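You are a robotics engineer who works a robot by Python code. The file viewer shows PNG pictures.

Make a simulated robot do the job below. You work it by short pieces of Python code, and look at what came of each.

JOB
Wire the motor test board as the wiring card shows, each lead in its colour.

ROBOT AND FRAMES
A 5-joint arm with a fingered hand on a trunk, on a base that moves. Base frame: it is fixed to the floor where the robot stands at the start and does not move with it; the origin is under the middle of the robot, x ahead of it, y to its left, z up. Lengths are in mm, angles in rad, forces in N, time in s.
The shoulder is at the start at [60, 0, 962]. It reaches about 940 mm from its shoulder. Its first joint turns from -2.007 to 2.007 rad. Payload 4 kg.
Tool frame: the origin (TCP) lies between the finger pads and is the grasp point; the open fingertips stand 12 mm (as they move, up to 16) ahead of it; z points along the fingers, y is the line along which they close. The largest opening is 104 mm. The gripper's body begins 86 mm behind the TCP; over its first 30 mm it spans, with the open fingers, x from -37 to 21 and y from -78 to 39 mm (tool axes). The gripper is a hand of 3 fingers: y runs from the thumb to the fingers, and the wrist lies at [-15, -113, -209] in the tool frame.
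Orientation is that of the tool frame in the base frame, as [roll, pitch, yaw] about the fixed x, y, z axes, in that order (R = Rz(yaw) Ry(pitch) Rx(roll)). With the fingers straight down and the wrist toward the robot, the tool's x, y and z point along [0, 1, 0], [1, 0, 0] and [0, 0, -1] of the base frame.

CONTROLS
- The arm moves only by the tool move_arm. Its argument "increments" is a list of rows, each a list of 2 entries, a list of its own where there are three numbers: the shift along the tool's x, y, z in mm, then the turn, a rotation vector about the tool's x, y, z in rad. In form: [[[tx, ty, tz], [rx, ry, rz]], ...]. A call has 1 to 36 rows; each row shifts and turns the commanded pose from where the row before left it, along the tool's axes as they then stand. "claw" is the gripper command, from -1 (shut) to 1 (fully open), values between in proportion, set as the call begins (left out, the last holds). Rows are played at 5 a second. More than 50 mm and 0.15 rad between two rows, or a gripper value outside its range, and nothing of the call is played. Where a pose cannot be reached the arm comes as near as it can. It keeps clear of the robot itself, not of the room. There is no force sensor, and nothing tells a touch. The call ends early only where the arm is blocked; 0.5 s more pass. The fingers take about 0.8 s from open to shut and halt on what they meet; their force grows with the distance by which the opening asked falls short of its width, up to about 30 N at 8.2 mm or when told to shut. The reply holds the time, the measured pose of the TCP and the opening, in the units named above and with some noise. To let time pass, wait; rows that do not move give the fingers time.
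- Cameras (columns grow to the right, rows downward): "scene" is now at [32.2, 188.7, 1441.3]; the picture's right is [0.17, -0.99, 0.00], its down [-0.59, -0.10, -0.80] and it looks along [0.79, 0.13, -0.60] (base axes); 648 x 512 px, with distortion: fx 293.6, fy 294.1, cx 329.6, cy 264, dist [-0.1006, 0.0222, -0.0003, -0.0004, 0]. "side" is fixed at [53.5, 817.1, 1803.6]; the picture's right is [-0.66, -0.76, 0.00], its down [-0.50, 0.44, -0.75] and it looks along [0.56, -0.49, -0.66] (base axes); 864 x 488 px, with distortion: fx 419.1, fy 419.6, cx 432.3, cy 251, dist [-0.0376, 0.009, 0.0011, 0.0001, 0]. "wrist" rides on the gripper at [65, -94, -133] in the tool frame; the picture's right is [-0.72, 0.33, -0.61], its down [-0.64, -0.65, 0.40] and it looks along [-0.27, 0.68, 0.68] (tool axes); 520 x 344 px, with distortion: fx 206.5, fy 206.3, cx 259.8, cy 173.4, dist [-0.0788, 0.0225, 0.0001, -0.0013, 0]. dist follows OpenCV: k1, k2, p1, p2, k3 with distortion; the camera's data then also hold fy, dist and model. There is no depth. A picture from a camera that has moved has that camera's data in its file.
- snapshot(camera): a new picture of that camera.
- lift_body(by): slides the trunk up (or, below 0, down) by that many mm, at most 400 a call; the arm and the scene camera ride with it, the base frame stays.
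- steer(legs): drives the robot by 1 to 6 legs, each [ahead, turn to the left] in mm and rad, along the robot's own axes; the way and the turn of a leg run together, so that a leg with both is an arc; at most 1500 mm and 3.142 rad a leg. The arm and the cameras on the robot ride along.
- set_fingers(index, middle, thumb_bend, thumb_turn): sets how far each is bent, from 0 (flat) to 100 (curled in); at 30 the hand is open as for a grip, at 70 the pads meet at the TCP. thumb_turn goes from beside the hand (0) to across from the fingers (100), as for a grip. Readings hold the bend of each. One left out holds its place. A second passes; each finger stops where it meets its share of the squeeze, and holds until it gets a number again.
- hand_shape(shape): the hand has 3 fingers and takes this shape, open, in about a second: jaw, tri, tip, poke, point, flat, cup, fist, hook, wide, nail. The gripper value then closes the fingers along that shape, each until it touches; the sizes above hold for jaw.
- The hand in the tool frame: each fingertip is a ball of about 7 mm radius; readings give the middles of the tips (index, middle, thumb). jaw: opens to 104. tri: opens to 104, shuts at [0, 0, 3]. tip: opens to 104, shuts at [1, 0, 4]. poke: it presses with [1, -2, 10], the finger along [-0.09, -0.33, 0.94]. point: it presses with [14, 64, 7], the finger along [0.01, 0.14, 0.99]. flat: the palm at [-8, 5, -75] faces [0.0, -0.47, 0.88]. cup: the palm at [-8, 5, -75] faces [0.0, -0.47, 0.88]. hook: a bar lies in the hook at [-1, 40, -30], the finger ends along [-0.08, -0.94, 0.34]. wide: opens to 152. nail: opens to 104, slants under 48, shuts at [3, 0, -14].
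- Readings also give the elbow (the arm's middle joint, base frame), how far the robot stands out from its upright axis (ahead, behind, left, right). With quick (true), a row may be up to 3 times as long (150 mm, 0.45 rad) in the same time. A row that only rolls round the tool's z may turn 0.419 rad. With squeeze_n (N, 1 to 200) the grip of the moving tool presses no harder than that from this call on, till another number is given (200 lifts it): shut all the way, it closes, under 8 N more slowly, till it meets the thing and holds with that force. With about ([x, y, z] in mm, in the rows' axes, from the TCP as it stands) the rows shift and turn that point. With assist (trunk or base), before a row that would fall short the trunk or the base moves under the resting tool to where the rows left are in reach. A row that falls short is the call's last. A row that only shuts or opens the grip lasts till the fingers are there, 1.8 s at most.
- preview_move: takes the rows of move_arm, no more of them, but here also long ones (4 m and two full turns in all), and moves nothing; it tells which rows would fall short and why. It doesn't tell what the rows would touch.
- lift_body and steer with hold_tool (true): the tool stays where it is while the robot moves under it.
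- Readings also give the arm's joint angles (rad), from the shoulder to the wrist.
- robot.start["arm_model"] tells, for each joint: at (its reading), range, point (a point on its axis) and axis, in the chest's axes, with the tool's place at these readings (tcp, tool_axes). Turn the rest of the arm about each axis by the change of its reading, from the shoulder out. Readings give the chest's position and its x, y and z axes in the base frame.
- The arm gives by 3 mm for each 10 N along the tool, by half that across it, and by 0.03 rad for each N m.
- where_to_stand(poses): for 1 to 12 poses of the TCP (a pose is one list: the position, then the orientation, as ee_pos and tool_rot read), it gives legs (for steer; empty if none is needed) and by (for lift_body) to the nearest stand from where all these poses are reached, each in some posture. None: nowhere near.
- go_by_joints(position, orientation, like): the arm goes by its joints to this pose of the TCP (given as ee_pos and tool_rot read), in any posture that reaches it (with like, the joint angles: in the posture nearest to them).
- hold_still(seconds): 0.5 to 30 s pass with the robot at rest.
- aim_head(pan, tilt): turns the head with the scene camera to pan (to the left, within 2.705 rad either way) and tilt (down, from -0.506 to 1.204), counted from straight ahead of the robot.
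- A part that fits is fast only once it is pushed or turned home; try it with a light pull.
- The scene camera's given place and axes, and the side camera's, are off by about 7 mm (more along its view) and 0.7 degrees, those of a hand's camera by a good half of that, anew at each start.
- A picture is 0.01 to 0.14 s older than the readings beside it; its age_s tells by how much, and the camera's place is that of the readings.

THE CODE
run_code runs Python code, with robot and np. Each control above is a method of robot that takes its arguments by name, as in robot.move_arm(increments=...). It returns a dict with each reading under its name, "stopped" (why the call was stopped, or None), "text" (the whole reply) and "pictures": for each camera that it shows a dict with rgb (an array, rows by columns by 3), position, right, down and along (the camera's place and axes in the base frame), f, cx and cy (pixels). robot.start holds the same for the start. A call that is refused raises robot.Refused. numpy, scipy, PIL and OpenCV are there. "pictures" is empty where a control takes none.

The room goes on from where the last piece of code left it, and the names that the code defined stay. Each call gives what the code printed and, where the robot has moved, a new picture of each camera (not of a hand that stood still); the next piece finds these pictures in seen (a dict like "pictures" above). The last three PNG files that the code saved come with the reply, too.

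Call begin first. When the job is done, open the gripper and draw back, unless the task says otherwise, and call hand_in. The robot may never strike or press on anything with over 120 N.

Request:
begin()

```text
The code runs in /workdir/runs/start0.
t: 0.0
ee_pos: [682.9, 20.4, 1202.2]
tool_rot: [-3.141, -0.004, 1.573]
width: 103.6
shape: jaw
bend: [30.0, 30.0, 30.0, 97.0]
fingertips: [[5.3, 58.6, 3.3], [-11.0, 59.3, 3.7], [-0.3, -59.0, 3.0]]
joint angles: [-0.009, 0.504, 0.0, 0.67, 0.0, 1.319, 0.007]
elbow: [257.0, 2.6, 1244.1]
trunk travel left (down, up): [-475.0, 515.0]
robot x, y, heading: [-1.8, 1.0, -0.002]
stands out: [759.0, 286.0, 326.0, 326.0]
chest position: [-0.1, 1.0, 961.6]
chest axes: [[1.0, 0.0, 0.0], [0.0, 1.0, -0.0001], [0.0, 0.0001, 1.0]]
head pan, tilt: [0.168, 0.644]
at 0 s; pictures: scene, wrist, side
```

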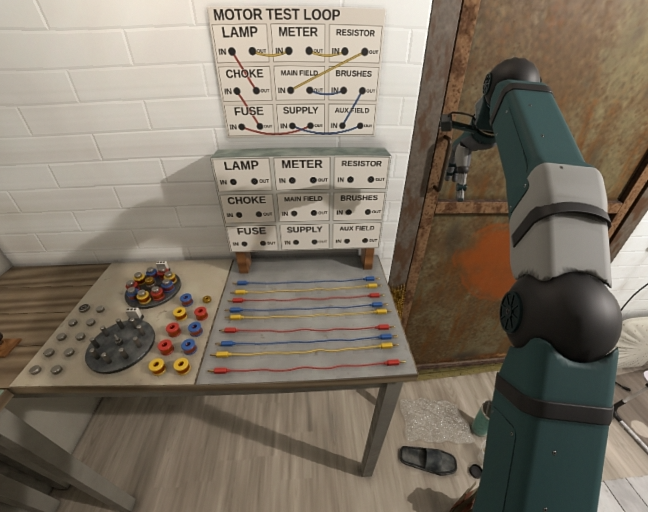

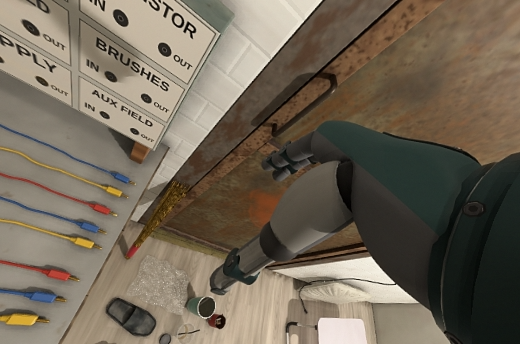

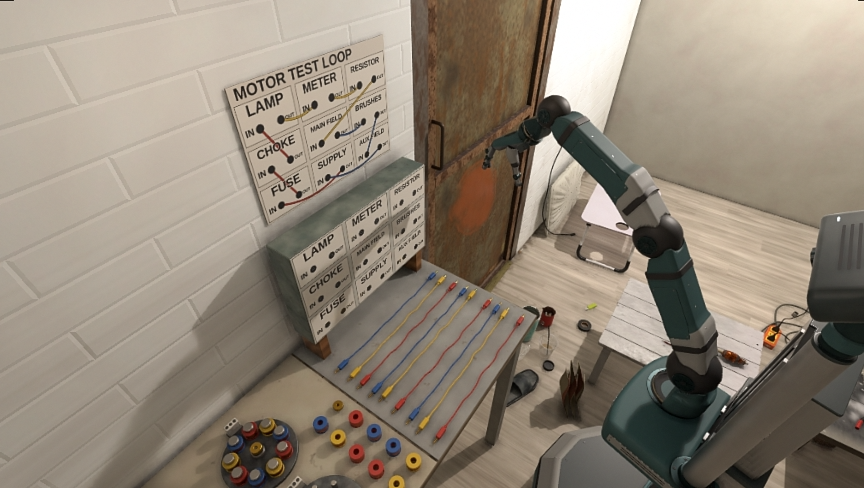

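```python
import numpy as np, cv2, time, json
from PIL import Image
s=robot.start
for k,v in s.items():
    if k!='pictures' and k!='text': print(k, v)
for c,p in s['pictures'].items():
    print(c,{k:v for k,v in p.items() if k!='rgb'})
def crop(p,x0,y0,x1,y1,sc,name):
    im=p['rgb'] if isinstance(p,dict) else p
    a=cv2.resize(np.ascontiguousarray(im[y0:y1,x0:x1]),None,fx=sc,fy=sc,interpolation=cv2.INTER_CUBIC)
    Image.fromarray(a).save(name)
crop(s['pictures']['scene'],195,0,400,145,6,'a.png')
crop(s['pictures']['scene'],185,140,425,400,4,'b.png')
crop(s['pictures']['side'],210,25,440,235,5,'c.png')
```

```text
stopped None
t 0.0
ee_pos [682.9, 20.4, 1202.2]
tool_rot [-3.141, -0.004, 1.573]
width 103.6
shape jaw
bend [30.0, 30.0, 30.0, 97.0]
fingertips [[5.3, 58.6, 3.3], [-11.0, 59.3, 3.7], [-0.3, -59.0, 3.0]]
joint angles [-0.009, 0.504, 0.0, 0.67, 0.0, 1.319, 0.007]
elbow [257.0, 2.6, 1244.1]
trunk travel left (down, up) [-475.0, 515.0]
robot x, y, heading [-1.8, 1.0, -0.002]
stands out [759.0, 286.0, 326.0, 326.0]
chest position [-0.1, 1.0, 961.6]
chest axes [[1.0, 0.0, 0.0], [0.0, 1.0, -0.0001], [0.0, 0.0001, 1.0]]
head pan, tilt [0.168, 0.644]
arm_model {'at': [-0.00908, 0.5051, 0.0, 0.67038, 0.0, 1.32034, 0.00733], 'range': [[-1.95477, 1.95477], [-0.31416, 2.70526], [0.0, 0.0], [0.03491, 2.56563], [0.0, 0.0], [-2.00713, 2.00713], [-3.00197, 3.00197]], 'point': [[60.0, -0.1, -99.9], [60.0, -0.1, 0.1], [109.2, 0.4, 89.2], [256.9, 1.7, 279.0], [347.2, 2.5, 357.2], [569.7, 4.5, 450.1], [611.8, 4.9, 394.2]], 'axis': [[0.0, 0.0001, -1.0], [-0.009, 1.0, 0.0001], [0.0, 0.0, 0.0], [-0.009, 1.0, 0.0001], [0.0, 0.0, 0.0], [-0.009, 1.0, 0.0001], [0.6019, 0.0055, -0.7986]], 'slides': [False, False, False, False, False, False, False], 'tcp': [683.2, 20.9, 240.9], 'tool_axes':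 [[-0.0032, 1.0, 0.0045], [1.0, 0.0032, 0.0001], [0.0001, 0.0045, -1.0]]}
scene {'position': array([  32.2,  188.7, 1441.3]), 'right': array([ 1.673e-01, -9.859e-01,  1.000e-04]), 'down': array([-0.5922, -0.1006, -0.7995]), 'along': array([ 0.7882,  0.1337, -0.6007]), 'f': 293.6, 'cx': 329.6, 'cy': 264.0, 'fy': 294.1, 'dist': array([-0.1006,  0.0222, -0.0003, -0.0004,  0.    ]), 'model': 'radial', 'age_s': 0.028}
wrist {'position': array([ 589.2,   85.2, 1334.8]), 'right': array([ 0.3281, -0.721 ,  0.6104]), 'down': array([-0.6513, -0.6406, -0.4066]), 'along': array([ 0.6842, -0.2642, -0.6797]), 'f': 206.5, 'cx': 259.8, 'cy': 173.4, 'fy': 206.3, 'dist': array([-0.0788,  0.0225,  0.0001, -0.0013,  0.    ]), 'model': 'radial', 'age_s': 0.031}
side {'position': array([  53.5,  817.1, 1803.6]), 'right': array([-0.6552, -0.7555,  0.    ]), 'down': array([-0.5021,  0.4354, -0.7472]), 'along': array([ 0.5645, -0.4896, -0.6645]), 'f': 419.1, 'cx': 432.3, 'cy': 251.0, 'fy': 419.6, 'dist': array([-0.0376,  0.009 ,  0.0011,  0.0001,  0.    ]), 'model': 'radial', 'age_s': 0.064}
at 0 s; pictures: a.png, b.png, c.png
```

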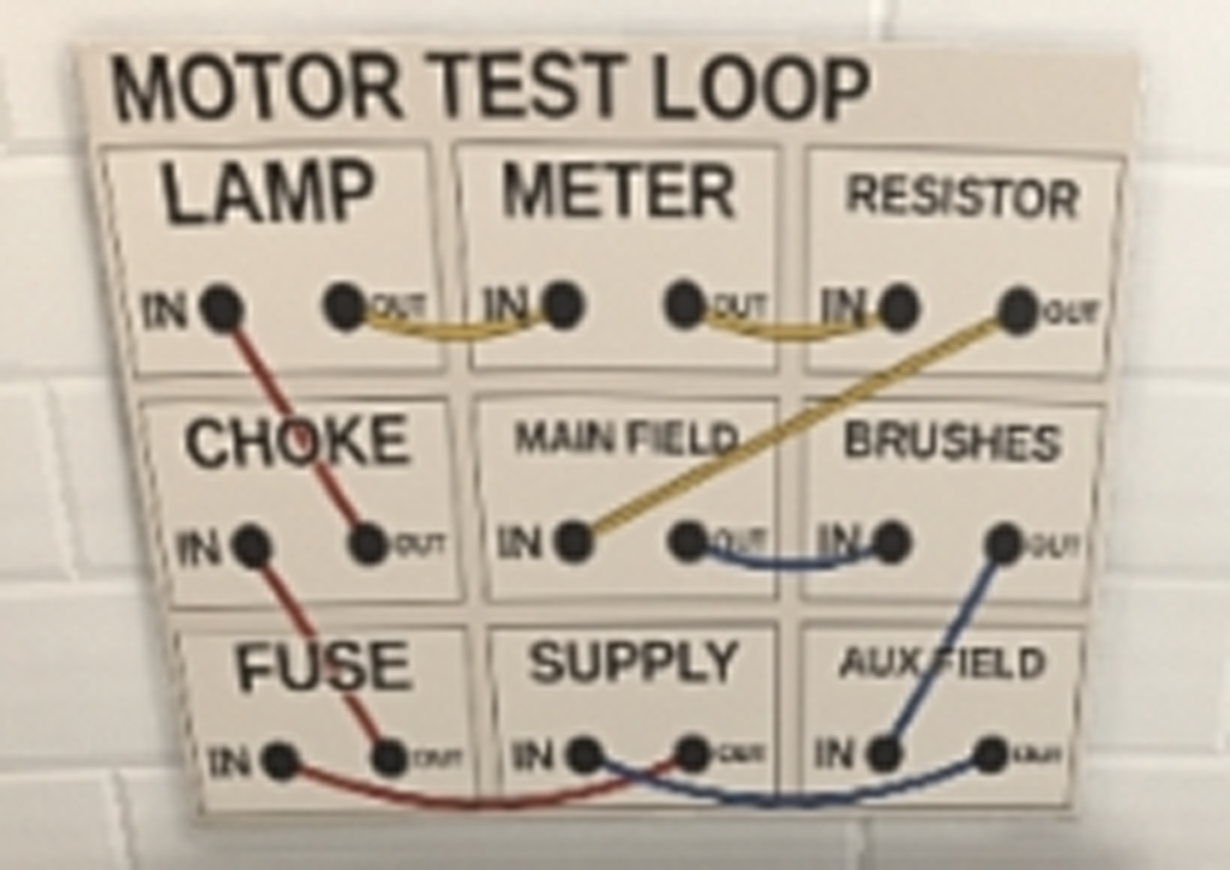

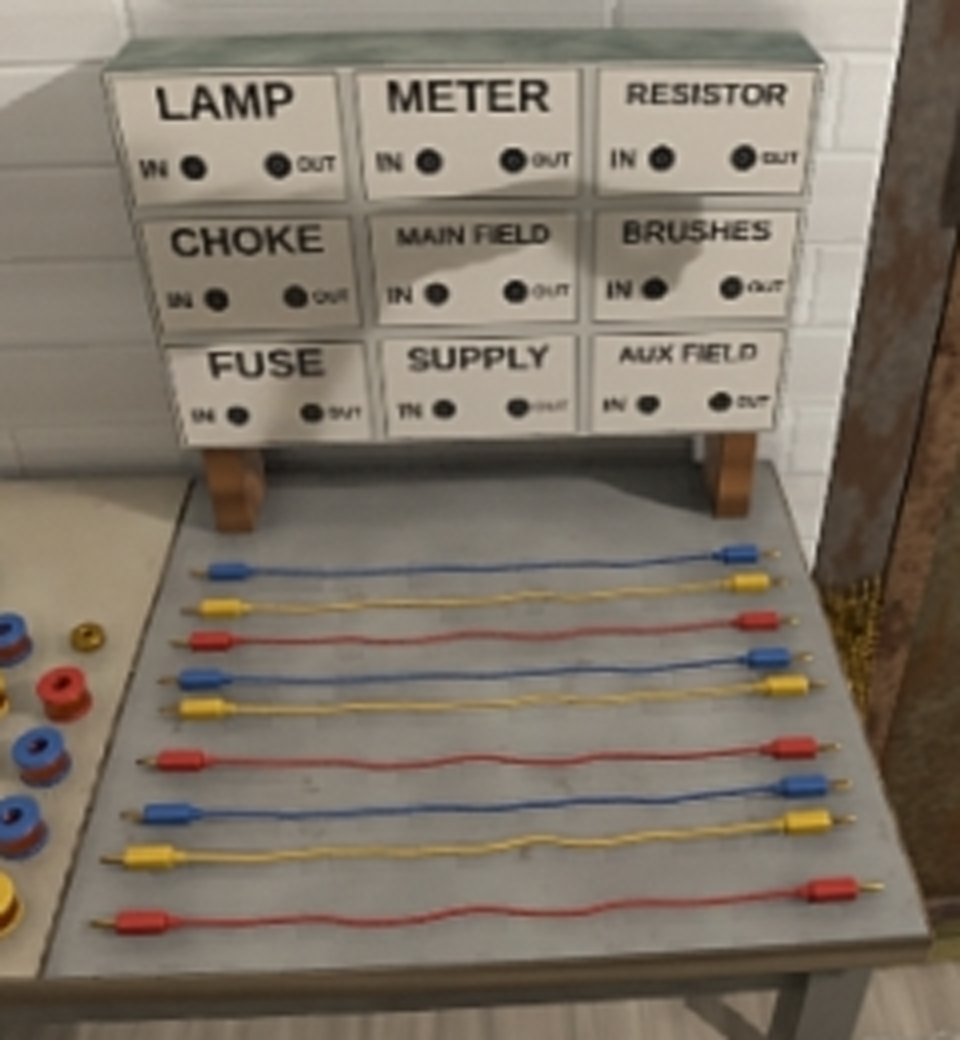

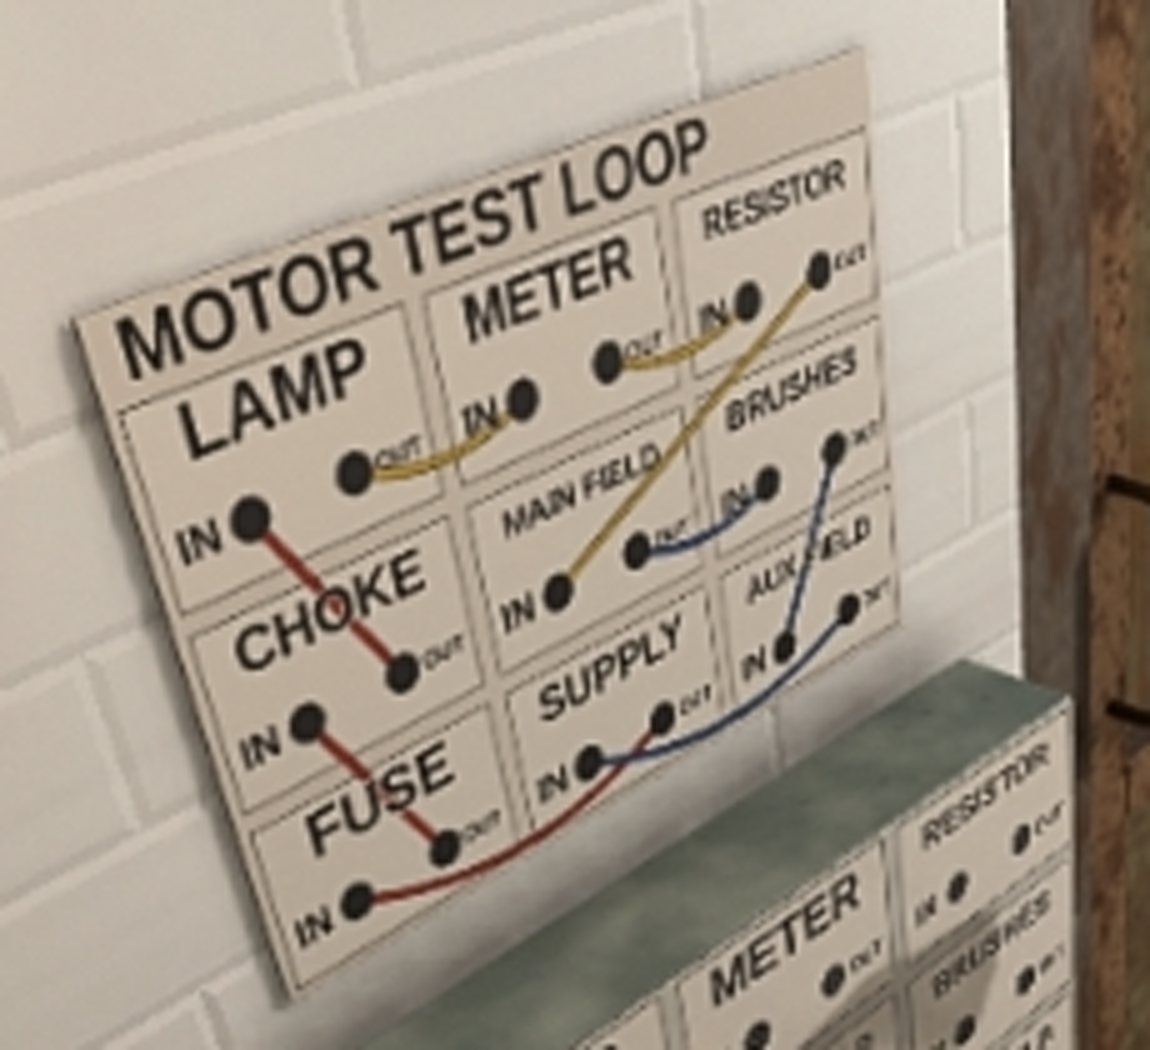

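```python
from scipy.spatial.transform import Rotation as Rot
from scipy.optimize import least_squares
def camR(p): return np.array([p['right'],p['down'],p['along']],float)  # rows
def Kof(p): return np.array([[p['f'],0,p['cx']],[0,p['fy'],p['cy']],[0,0,1.]])
def ray(p,uv):
    n=cv2.undistortPointsIter(np.array([[uv]],float),Kof(p),np.array(p['dist'],float),None,None,(cv2.TERM_CRITERIA_COUNT,50,0))[0,0]
    d=camR(p).T@np.array([n[0],n[1],1.]); return np.array(p['position'],float), d/np.linalg.norm(d)
def proj(p,X):
    X=np.atleast_2d(np.array(X,float)); Xc=(X-p['position'])@camR(p).T
    return cv2.projectPoints(Xc,np.zeros(3),np.zeros(3),Kof(p),np.array(p['dist'],float))[0][:,0]
def tri(obs):
    A=np.zeros((3,3));b=np.zeros(3);rs=[ray(p,uv) for p,uv in obs]
    for o,d in rs:
        M=np.eye(3)-np.outer(d,d);A+=M;b+=M@o
    X=np.linalg.solve(A,b)
    return X,[np.linalg.norm(np.cross(X-o,d)) for o,d in rs]
def onz(p,uv,z):
    o,d=ray(p,uv); return o+d*(z-o[2])/d[2]
S0=s['pictures']
crop(S0['side'],260,150,440,370,5,'a.png')
crop(S0['side'],320,260,540,450,5,'b.png')
np.set_printoptions(precision=2,suppress=True,linewidth=150)
```

```text
at 0 s; pictures: a.png, b.png
```

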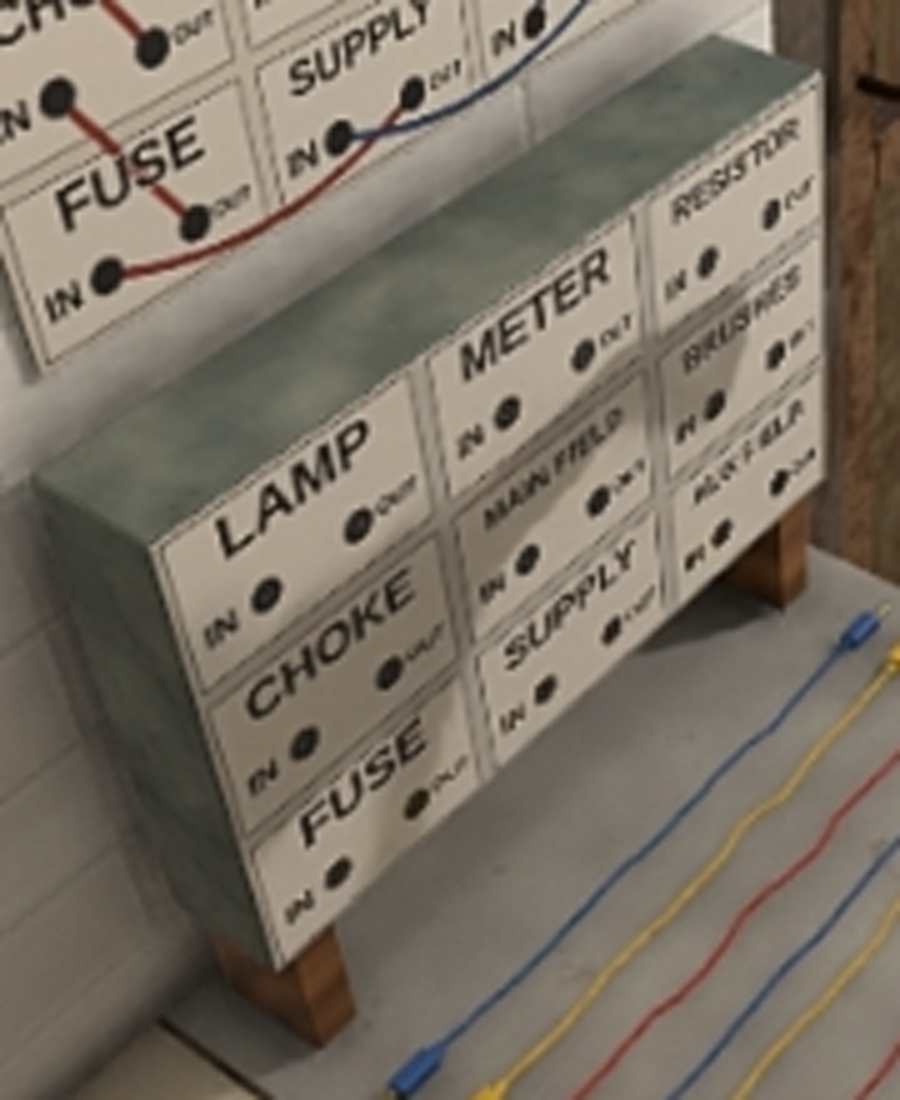

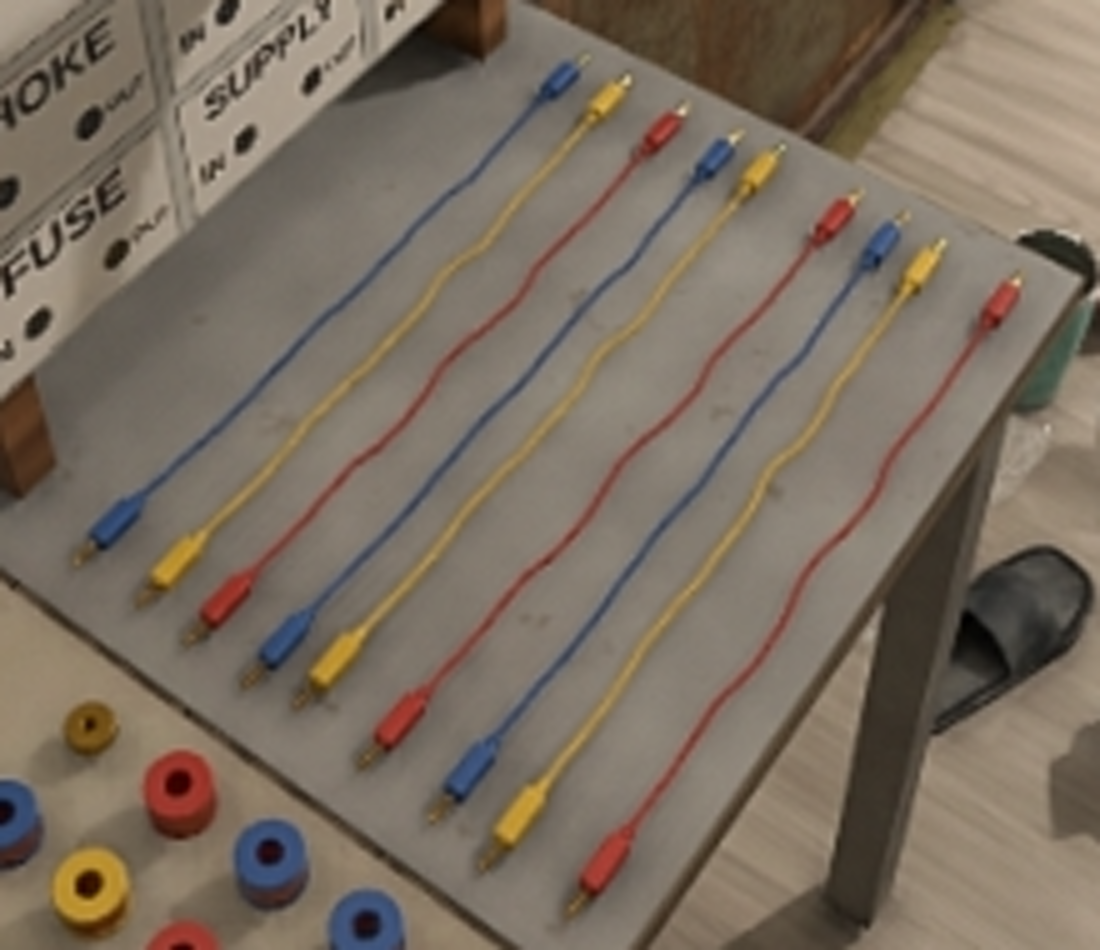

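```python
def uc(u,v,x0,y0,sc): return (x0+(u+.5)/sc-.5, y0+(v+.5)/sc-.5)
sc_s=[[(193,167),(277,165),(429,161),(512,160),(661,158),(742,158)],[(216,299),(295,297),(436,293),(515,291),(654,289),(731,288)],[(237,415),(312,413),(443,409),(517,407),(648,404),(720,402)]]
sd_s=[[(266,595),(357,525),(507,412),(582,356),(707,263),(771,214)],[(304,744),(390,673),(527,560),(598,501),(714,405),(775,356)],[(338,874),(416,803),(545,689),(611,631),(722,534),(779,483)]]
SOCK0=np.zeros((3,6,3))
for r in range(3):
    for c in range(6):
        X,e=tri([(S0['scene'],uc(*sc_s[r][c],185,140,4)),(S0['side'],uc(*sd_s[r][c],260,150,5))]);SOCK0[r,c]=X;print(r,c,X,np.array(e))
pl_sc=[(228,571),(220,608),(209,641),(199,680),(200,709),(180,761),(166,814),(148,857),(141,922)]
pl_sd=[(114,522),(177,561),(226,600),(284,641),(336,661),(400,719),(469,771),(521,815),(604,863)]
pr_sc=[(740,554),(751,583),(758,620),(769,658),(787,685),(795,747),(804,786),(809,821),(832,889)]
pr_sd=[(562,80),(607,101),(662,132),(715,159),(761,172),(836,220),(881,245),(922,268),(1001,304)]
PL0=[];PR0=[]
for a,b in zip(pl_sc,pl_sd):
    X,e=tri([(S0['scene'],uc(*a,185,140,4)),(S0['side'],uc(*b,320,260,5))]);PL0.append(X);print('L',X,np.array(e))
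for a,b in zip(pr_sc,pr_sd):
    X,e=tri([(S0['scene'],uc(*a,185,140,4)),(S0['side'],uc(*b,320,260,5))]);PR0.append(X);print('R',X,np.array(e))
zt=np.mean([x[2] for x in PL0+PR0])
for q in [(930,935),(40,975),(772,463),(192,480),(255,530),(745,517)]:
    print(q,onz(S0['scene'],uc(*q,185,140,4),zt-7))
for q in [(90,924),(117,923),(166,921),(180,921)]:
    print(q,onz(S0['scene'],uc(*q,185,140,4),zt))
```

```text
0 0 [ 741.48  576.81 1148.59] [0.05 0.05]
0 1 [ 755.97  521.27 1147.58] [0.43 0.43]
0 2 [ 781.51  420.69 1146.17] [0.48 0.48]
0 3 [ 795.62  365.38 1144.96] [0.63 0.63]
0 4 [ 820.73  264.82 1143.49] [0.65 0.65]
0 5 [ 834.64  208.8  1142.91] [1.42 1.42]
1 0 [ 740.86  577.77 1048.92] [0.7 0.7]
1 1 [ 754.45  521.5  1048.38] [1.18 1.18]
1 2 [ 780.4   422.19 1046.29] [1.09 1.09]
1 3 [ 794.93  365.96 1045.38] [1.25 1.25]
1 4 [ 821.18  265.63 1042.92] [1.74 1.74]
1 5 [ 835.05  209.08 1041.88] [1.79 1.79]
2 0 [740.01 578.42 949.69] [1.54 1.54]
2 1 [755.42 522.33 947.94] [1.92 1.92]
2 2 [779.82 423.06 946.91] [2.23 2.23]
2 3 [794.65 367.16 945.13] [2.05 2.05]
2 4 [819.81 266.37 943.04] [2.19 2.19]
2 5 [834.11 210.07 942.29] [2.44 2.44]
L [687.29 584.58 835.53] [2.69 2.69]
L [644.23 572.51 836.5 ] [3.05 3.05]
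L [608.29 565.91 836.47] [3.02 3.02]
L [569.48 556.71 836.14] [3.17 3.17]
L [542.44 543.63 837.17] [3.34 3.34]
L [496.68 538.1  836.12] [3.53 3.53]
L [453.99 528.89 835.12] [3.28 3.28]
L [419.63 524.64 837.04] [3.41 3.41]
L [376.93 509.53 834.86] [3.47 3.47]
R [787.28 181.72 828.36] [3.24 3.24]
R [755.16 170.77 826.13] [3.29 3.29]
R [710.76 163.27 827.46] [3.05 3.05]
R [672.44 152.99 825.91] [3.21 3.21]
R [645.37 139.09 826.75] [2.82 2.82]
R [587.36 131.83 826.26] [2.62 2.62]
R [556.14 124.63 824.38] [2.95 2.95]
R [526.34 120.89 826.39] [3.18 3.18]
R [477.22 105.69 825.72] [3.31 3.31]
(930, 935) [450.63  48.54 824.24]
(40, 975) [333.99 558.33 824.24]
(772, 463) [922.83 161.88 824.24]
(192, 480) [809.09 675.36 824.24]
(255, 530) [750.35 590.52 824.24]
(745, 517) [838.16 181.79 824.24]
(90, 924) [367.71 541.31 831.24]
(117, 923) [371.61 525.54 831.24]
(166, 921) [378.72 497.03 831.24]
(180, 921) [380.37 488.74 831.24]
at 0 s; pictures: none, as the robot has not moved
```

```python
AM=s['arm_model']; JI=[0,1,3,5,6]
Q0=np.array(AM['at'])[JI]; JP=np.array(AM['point'])[JI]; JA=np.array(AM['axis'])[JI]; JA/=np.linalg.norm(JA,axis=1)[:,None]
JR=np.array(AM['range'])[JI]
def T_(R,p):
    T=np.eye(4);T[:3,:3]=R;T[:3,3]=p;return T
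def orth(R):
    u,_,vt=np.linalg.svd(R);return u@vt
M0=T_(orth(np.array(AM['tool_axes']).T),AM['tcp'])
def rv(v): return cv2.Rodrigues(np.array(v,float))[0]
def lg(R): return Rot.from_matrix(R).as_rotvec()
def fk_chest(q,allT=False):
    T=np.eye(4);Ts=[]
    for i in range(5):
        R=rv(JA[i]*(q[i]-Q0[i]));T=T@T_(R,JP[i]-R@JP[i]);Ts.append(T)
    return (T@M0,Ts) if allT else T@M0
def chestT(r): return T_(orth(np.array(r['chest axes']).T),r['chest position'])
def poseT(r): return T_(Rot.from_euler('xyz',r['tool_rot']).as_matrix(),r['ee_pos'])
def qof(r): return np.array(r['joint angles'])[JI]
print(np.linalg.inv(M0)@np.r_[JP[3],1], M0[:3,:3].T@JA[4], np.linalg.inv(M0)@np.r_[JP[4],1])
r=robot.aim_head(pan=0.0,tilt=1.2)
print(r.keys()); print(r['text'])
p=robot.snapshot(camera='scene'); print(p.keys(), p['text'])
crop(p['pictures']['scene'],0,0,648,512,2,'a.png')
r=robot.aim_head(pan=1.3,tilt=1.1)
p2=robot.snapshot(camera='scene')
crop(p2['pictures']['scene'],0,0,648,512,2,'b.png')
r=robot.aim_head(pan=-0.1,tilt=0.45)
p3=robot.snapshot(camera='scene')
crop(p3['pictures']['scene'],300,80,500,300,5,'c.png')
```

```text
[ -15.1  -113.53 -209.28    1.  ] [-0.   0.6  0.8] [ -15.08  -71.43 -153.38    1.  ]
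dict_keys(['stopped', 'text', 't', 'ee_pos', 'tool_rot', 'width', 'shape', 'bend', 'fingertips', 'joint angles', 'elbow', 'trunk travel left (down, up)', 'robot x, y, heading', 'stands out', 'chest position', 'chest axes', 'head pan, tilt', 'pictures'])
t: 1.4
ee_pos: [683.0, 20.4, 1202.2]
tool_rot: [-3.141, -0.006, 1.573]
width: 103.6
shape: jaw
bend: [30.0, 30.0, 30.0, 97.0]
fingertips: [[5.3, 58.6, 3.3], [-11.0, 59.3, 3.7], [-0.3, -59.0, 3.0]]
joint angles: [-0.009, 0.504, 0.0, 0.67, 0.0, 1.319, 0.007]
elbow: [257.0, 2.6, 1244.1]
trunk travel left (down, up): [-475.0, 515.0]
robot x, y, heading: [-1.8, 1.0, -0.002]
stands out: [759.0, 286.0, 326.0, 326.0]
chest position: [-0.1, 1.0, 961.6]
chest axes: [[1.0, 0.0, 0.0], [0.0, 1.0, -0.0001], [0.0, 0.0001, 1.0]]
head pan, tilt: [0.0, 1.201]
dict_keys(['stopped', 'text', 'taken', 'pictures']) taken
at 5 s; pictures: scene, wrist, side, a.png, b.png, c.png
```

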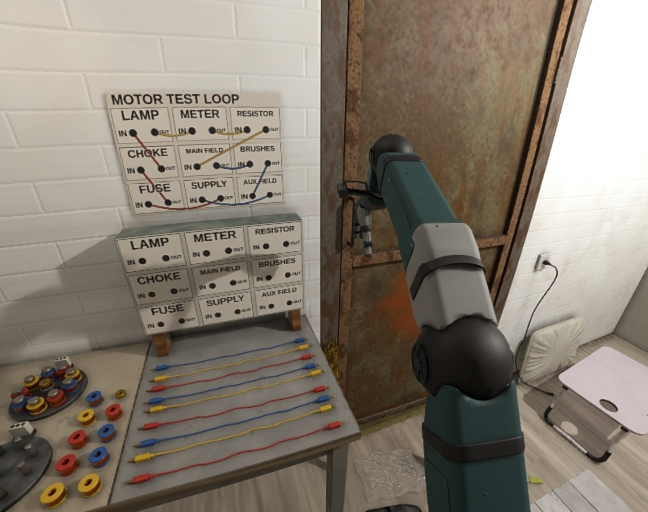

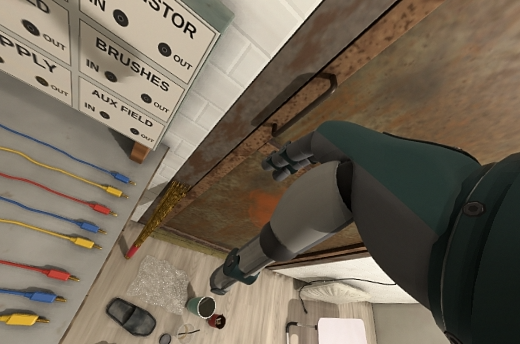

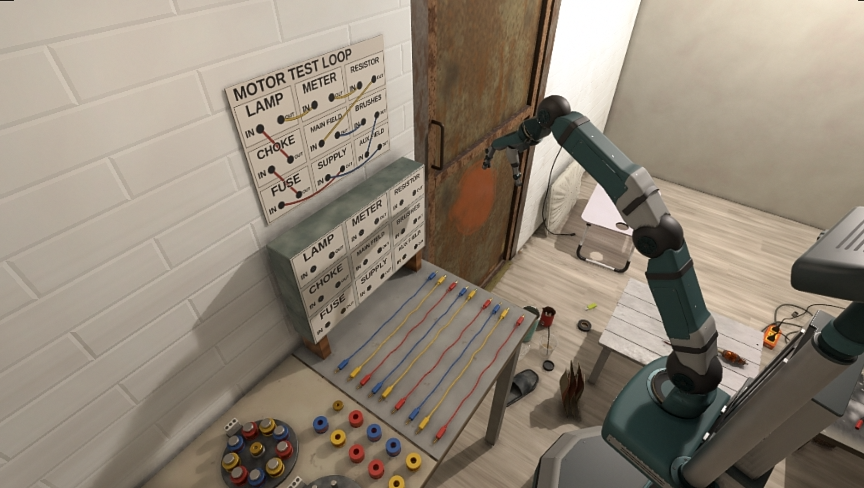

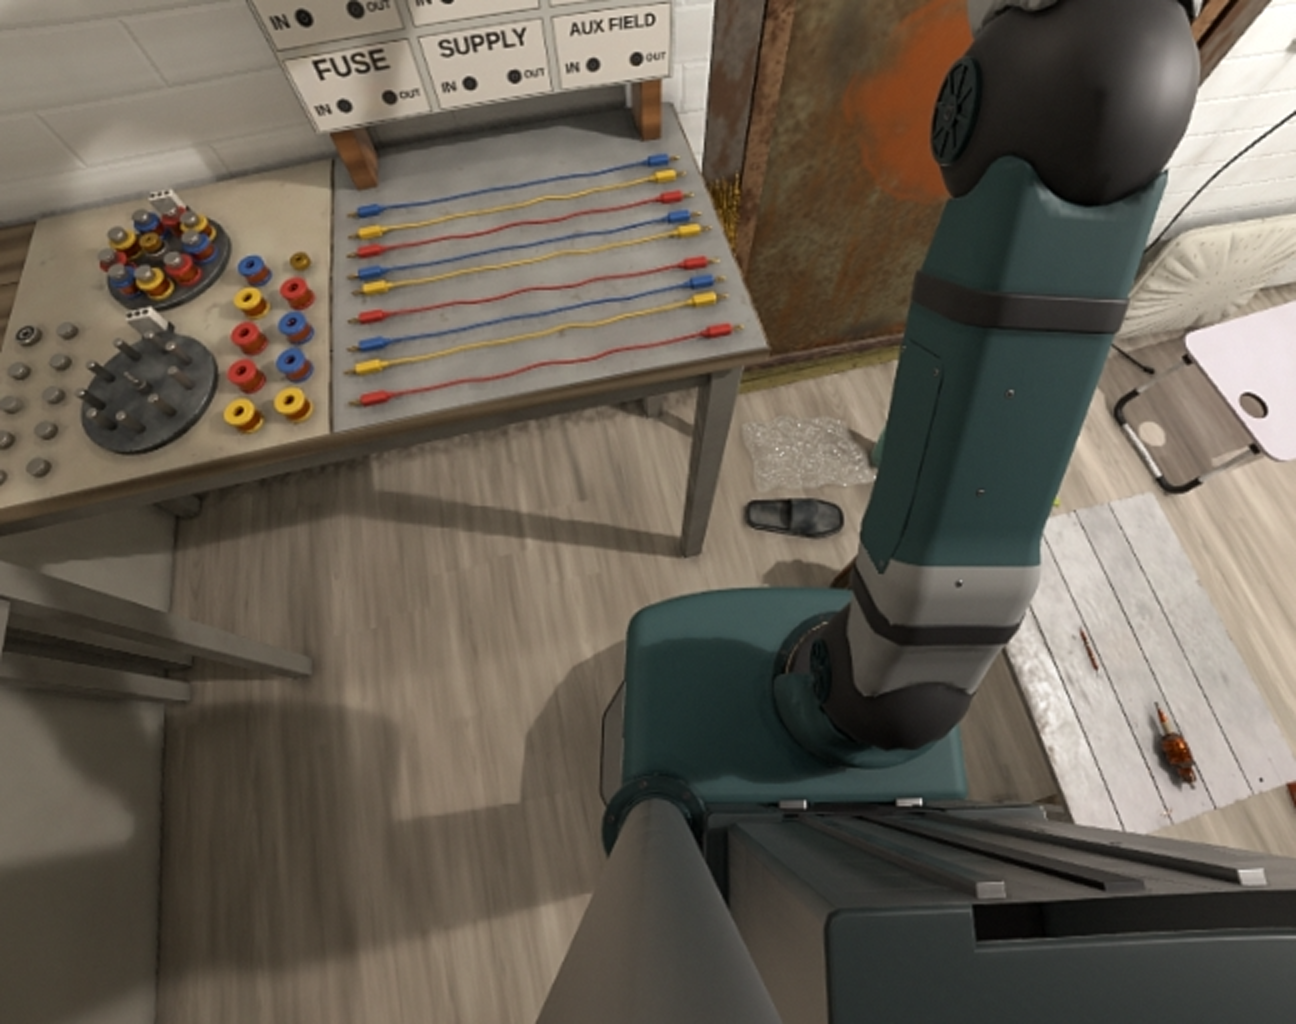

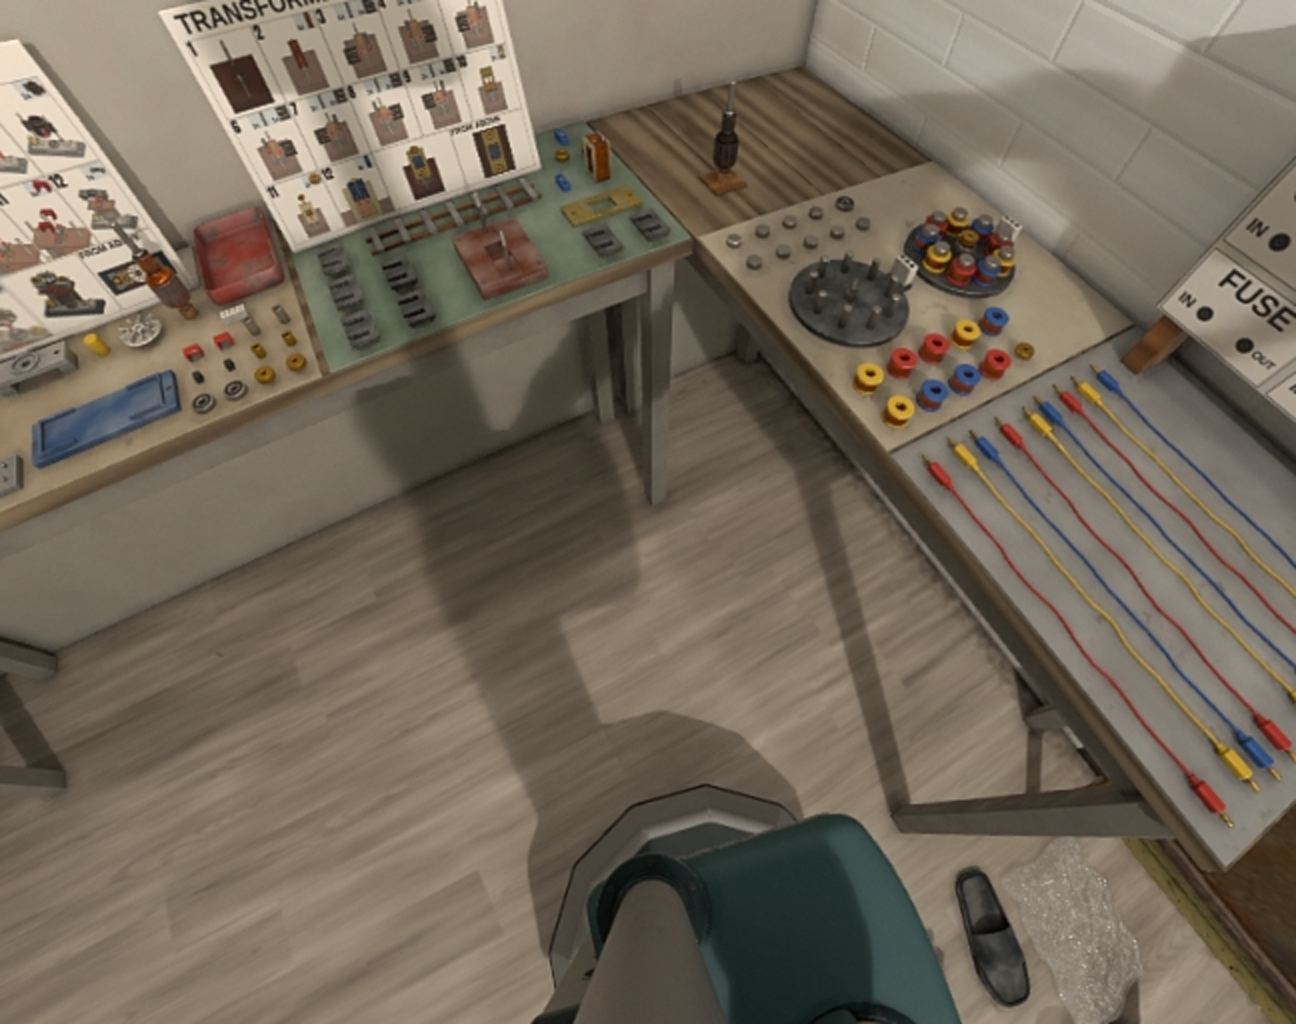

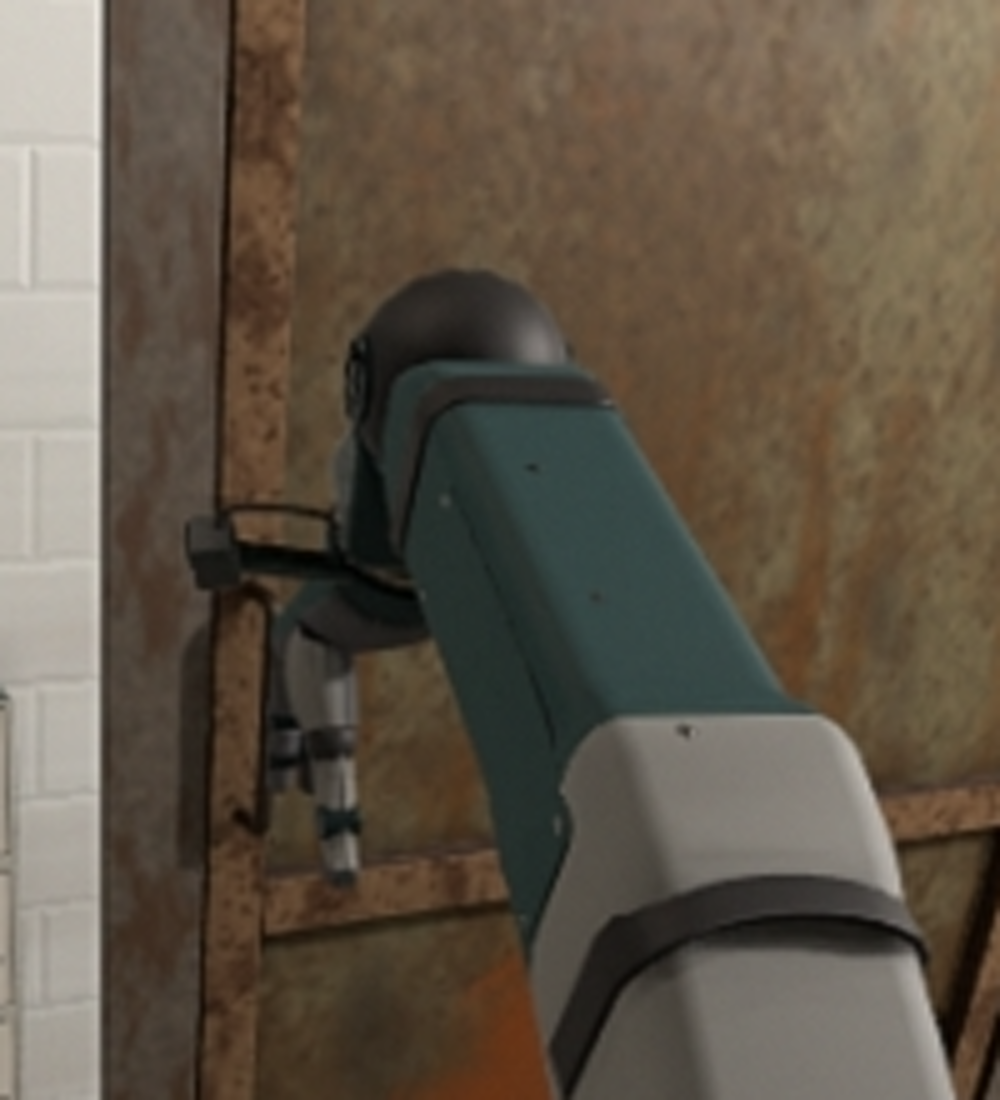

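```python
LIB=r'''
BY=np.radians(14.2); BO=np.array([788.,394.,0.])
def Rz(a): return rv([0,0,a])
TB=T_(Rz(BY),BO); TBi=np.linalg.inv(TB)
def w2b(p): return (np.asarray(p,float)-TB[:3,3])@TB[:3,:3]
def b2w(p): return np.asarray(p,float)@TB[:3,:3].T+TB[:3,3]
def dw(d): return TB[:3,:3]@np.asarray(d,float)
def db(d): return TB[:3,:3].T@np.asarray(d,float)
def unit(v): v=np.asarray(v,float); return v/np.linalg.norm(v)
ST={'r':None}; LOG=[]
def upd(r):
    if 'ee_pos' in r:
        ST['r']=r; LOG.append({k:r[k] for k in ('t','ee_pos','tool_rot','joint angles','chest position','chest axes','width')})
    if r.get('stopped'): print('STOPPED:',r['stopped'])
    return r
def cur(): return poseT(ST['r'])
def curq(): return qof(ST['r'])
def fk(q,C=None): return (chestT(ST['r']) if C is None else C)@fk_chest(q)
def ik(resfun,q0,C=None):
    C=chestT(ST['r']) if C is None else C
    lo,hi=JR[:,0]+0.01,JR[:,1]-0.01
    sol=least_squares(lambda q:resfun(C@fk_chest(q)),np.clip(q0,lo+1e-4,hi-1e-4),bounds=(lo,hi),x_scale=1.0,max_nfev=200)
    return sol.x,np.linalg.norm(sol.fun)
def res_pose(Td,pt=np.zeros(3),w=(30,30,30)):
    P=Td[:3,:3]@pt+Td[:3,3]
    return lambda T: np.r_[(T[:3,:3]@pt+T[:3,3]-P)*10, lg(Td[:3,:3].T@T[:3,:3])*np.array(w)]
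def res_pd(pt,ax,P,D):
    return lambda T: np.r_[T[:3,:3]@pt+T[:3,3]-P, (T[:3,:3]@ax-D)*200]
def rows_of(Ts,T0):
    rows=[];A=T0
    for B in Ts:
        D=np.linalg.inv(A)@B; rows.append([D[:3,3].tolist(),lg(D[:3,:3]).tolist()]);A=B
    return rows
def dense_q(qs,mm,rad):
    out=[]
    for a,b in zip(qs[:-1],qs[1:]):
        n=1
        while True:
            seq=[a+(b-a)*k/n for k in range(n+1)];Ts=[fk_chest(q) for q in seq]
            m=max(max(np.linalg.norm(B[:3,3]-A[:3,3])/mm,np.linalg.norm(lg(A[:3,:3].T@B[:3,:3]))/rad) for A,B in zip(Ts[:-1],Ts[1:]))
            if m<=1: break
            n=max(n+1,int(n*m))
        out+=seq[1:]
    return out
def play_q(qs,mm=30,rad=0.1,verbose=False,**kw):
    """joint waypoints -> rows, relative to the measured pose"""
    C=chestT(ST['r']); seq=dense_q([curq()]+[np.array(q,float) for q in qs],mm,rad)
    Ts=[C@fk_chest(q) for q in seq]
    rows=rows_of(Ts,fk(curq()))
    for i in range(0,len(rows),36):
        r=upd(robot.move_arm(increments=rows[i:i+36],**kw))
        if verbose: print(r['text'])
        if r['stopped']: break
    return r
def info():
    r=ST['r'];T=cur()
    print('t',r['t'],'TCP(b)',w2b(T[:3,3]),'x',db(T[:3,0]),'y',db(T[:3,1]),'z',db(T[:3,2]),'w',r['width'])
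    C=chestT(r);print('   q',np.round(curq(),3).tolist(),'chest(b)',w2b(C[:3,3]),'head(b) deg',round(np.degrees(np.arctan2(C[1,0],C[0,0])-BY),2),'tips',r['fingertips'])
def snap(c): return robot.snapshot(camera=c)['pictures'][c]
'''
exec(LIB)
upd(r); info()
a=seen if False else None
print('leg',w2b(onz(p['pictures']['scene'],(346,277),0)),'left leg',w2b(onz(p['pictures']['scene'],(153,332),0)))
print('brown',w2b(onz(S0['side'],(572,412),0)),'slipper',w2b(onz(S0['side'],(515,398),0)))
qt=np.array([-0.009,0.0,1.6,0.75,0.0])
print(w2b(fk(qt)[:3,3]))
r=play_q([qt],verbose=True); info()
print(fk(curq())-cur())
```

```text
t 5.2 TCP(b) [-193.44 -336.43 1202.2 ] x [0.24 0.97 0.01] y [ 0.97 -0.24 -0.  ] z [ 0.    0.01 -1.  ] w 103.6
   q [-0.009, 0.504, 0.67, 1.319, 0.007] chest(b) [-860.43 -187.67  961.6 ] head(b) deg -14.2 tips [[5.3, 58.6, 3.3], [-11.0, 59.3, 3.7], [-0.3, -59.0, 3.0]]
leg [-382.81 -216.34    0.  ] left leg [-427.35  766.16    0.  ]
brown [-599.81 -534.21    0.  ] slipper [-354.09 -449.24    0.  ]
[-278.27 -314.51 1137.58]
t: 6.8
ee_pos: [597.0, 20.7, 1136.6]
tool_rot: [2.995, 0.003, 1.583]
width: 103.6
shape: jaw
bend: [30.0, 30.0, 30.0, 97.0]
fingertips: [[5.3, 58.6, 3.3], [-11.0, 59.3, 3.7], [-0.3, -59.0, 3.0]]
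joint angles: [-0.01, 0.003, 0.0, 1.6, 0.0, 0.747, -0.002]
elbow: [99.7, 1.4, 1303.7]
joints allow a turn about the tool's z of: [0.0, 0.0]
trunk travel left (down, up): [-475.0, 515.0]
robot x, y, heading: [-1.8, 1.0, -0.002]
stands out: [669.0, 286.0, 326.0, 326.0]
chest position: [0.2, 1.0, 961.6]
chest axes: [[1.0, 0.0, -0.0004], [0.0, 1.0, -0.0001], [0.0004, 0.0001, 1.0]]
head pan, tilt: [-0.098, 0.45]
t 6.8 TCP(b) [-276.74 -315.04 1136.6 ] x [ 0.23  0.97 -0.  ] y [ 0.96 -0.23  0.15] z [ 0.14 -0.04 -0.99] w 103.6
   q [-0.01, 0.003, 1.6, 0.747, -0.002] chest(b) [-860.13 -187.74  961.6 ] head(b) deg -14.2 tips [[5.3, 58.6, 3.3], [-11.0, 59.3, 3.7], [-0.3, -59.0, 3.0]]
[[ 0.    0.   -0.   -0.19]
 [ 0.   -0.    0.    0.61]
 [ 0.   -0.   -0.   -0.46]
 [ 0.    0.    0.    0.  ]]
at 7 s; pictures: scene, wrist, side
```

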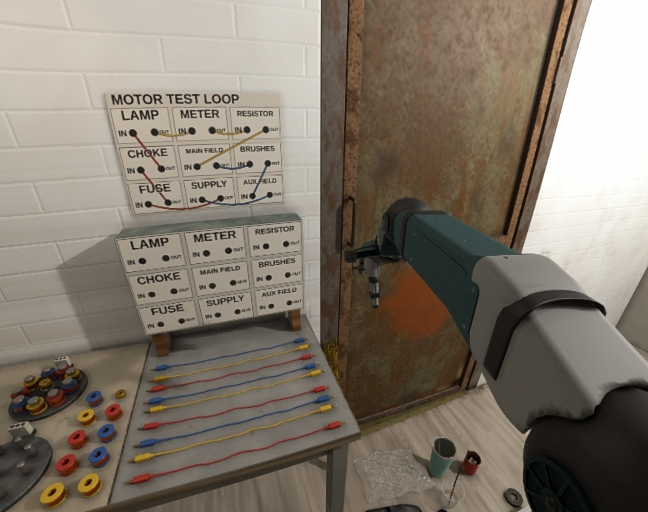

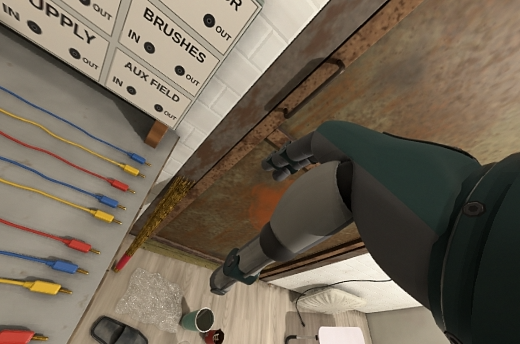

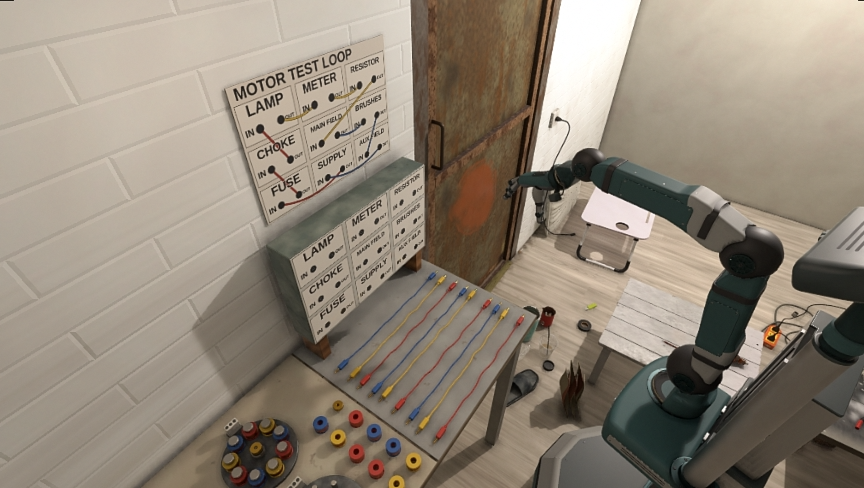

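```python
LIB2=r'''
def wrap(a): return (a+np.pi)%(2*np.pi)-np.pi
def base_b():
    C=chestT(ST['r']);p=w2b(C[:3,3]);return np.array([p[0],p[1],wrap(np.arctan2(C[1,0],C[0,0])-BY)])
def drive_to(X,Y,h=0.0,back=None):
    x,y,a=base_b();d=np.hypot(X-x,Y-y);t=np.arctan2(Y-y,X-x)
    if back is None: back=abs(wrap(t-a))+abs(wrap(h-t))>abs(wrap(t+np.pi-a))+abs(wrap(h-t-np.pi))
    if back: t=wrap(t+np.pi);d=-d
    legs=[[0,float(wrap(t-a))],[float(d),0],[0,float(wrap(h-t))]]
    legs=[l for l in legs if abs(l[0])>1 or abs(l[1])>0.003]
    r=upd(robot.steer(legs=legs));print('base',base_b());return r
def chest_at(X,Y,h,z): return TB@T_(Rz(h),[X,Y,z])
'''
exec(LIB2)
upd(robot.lift_body(by=200))
r=drive_to(-760,20,0.0);print(r['text'])
upd(robot.aim_head(pan=-0.2,tilt=0.8));info()
```

```text
base [-761.38   23.59    0.04]
t: 17.6
ee_pos: [609.3, 417.8, 1336.6]
tool_rot: [2.998, 0.001, 1.868]
width: 103.6
shape: jaw
bend: [30.0, 30.0, 30.0, 97.0]
fingertips: [[5.3, 58.6, 3.3], [-11.0, 59.3, 3.7], [-0.3, -59.0, 3.0]]
joint angles: [-0.01, 0.003, 0.0, 1.592, 0.0, 0.757, 0.0]
elbow: [139.1, 258.0, 1497.6]
trunk travel left (down, up): [-673.0, 317.0]
robot x, y, heading: [44.8, 227.4, 0.283]
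stands out: [669.0, 286.0, 326.0, 326.0]
chest position: [44.1, 230.1, 1160.4]
chest axes: [[0.9596, 0.2813, 0.0001], [-0.2813, 0.9596, -0.0002], [-0.0001, 0.0001, 1.0]]
head pan, tilt: [-0.098, 0.45]
t 18.8 TCP(b) [-167.48   66.62 1336.3 ] x [-0.05  1.   -0.  ] y [0.99 0.05 0.14] z [ 0.14  0.   -0.99] w 103.6
   q [-0.009, 0.003, 1.593, 0.757, -0.002] chest(b) [-761.3    23.47 1160.4 ] head(b) deg 2.21 tips [[5.3, 58.6, 3.3], [-11.0, 59.3, 3.7], [-0.3, -59.0, 3.0]]
at 19 s; pictures: scene, wrist, side
```

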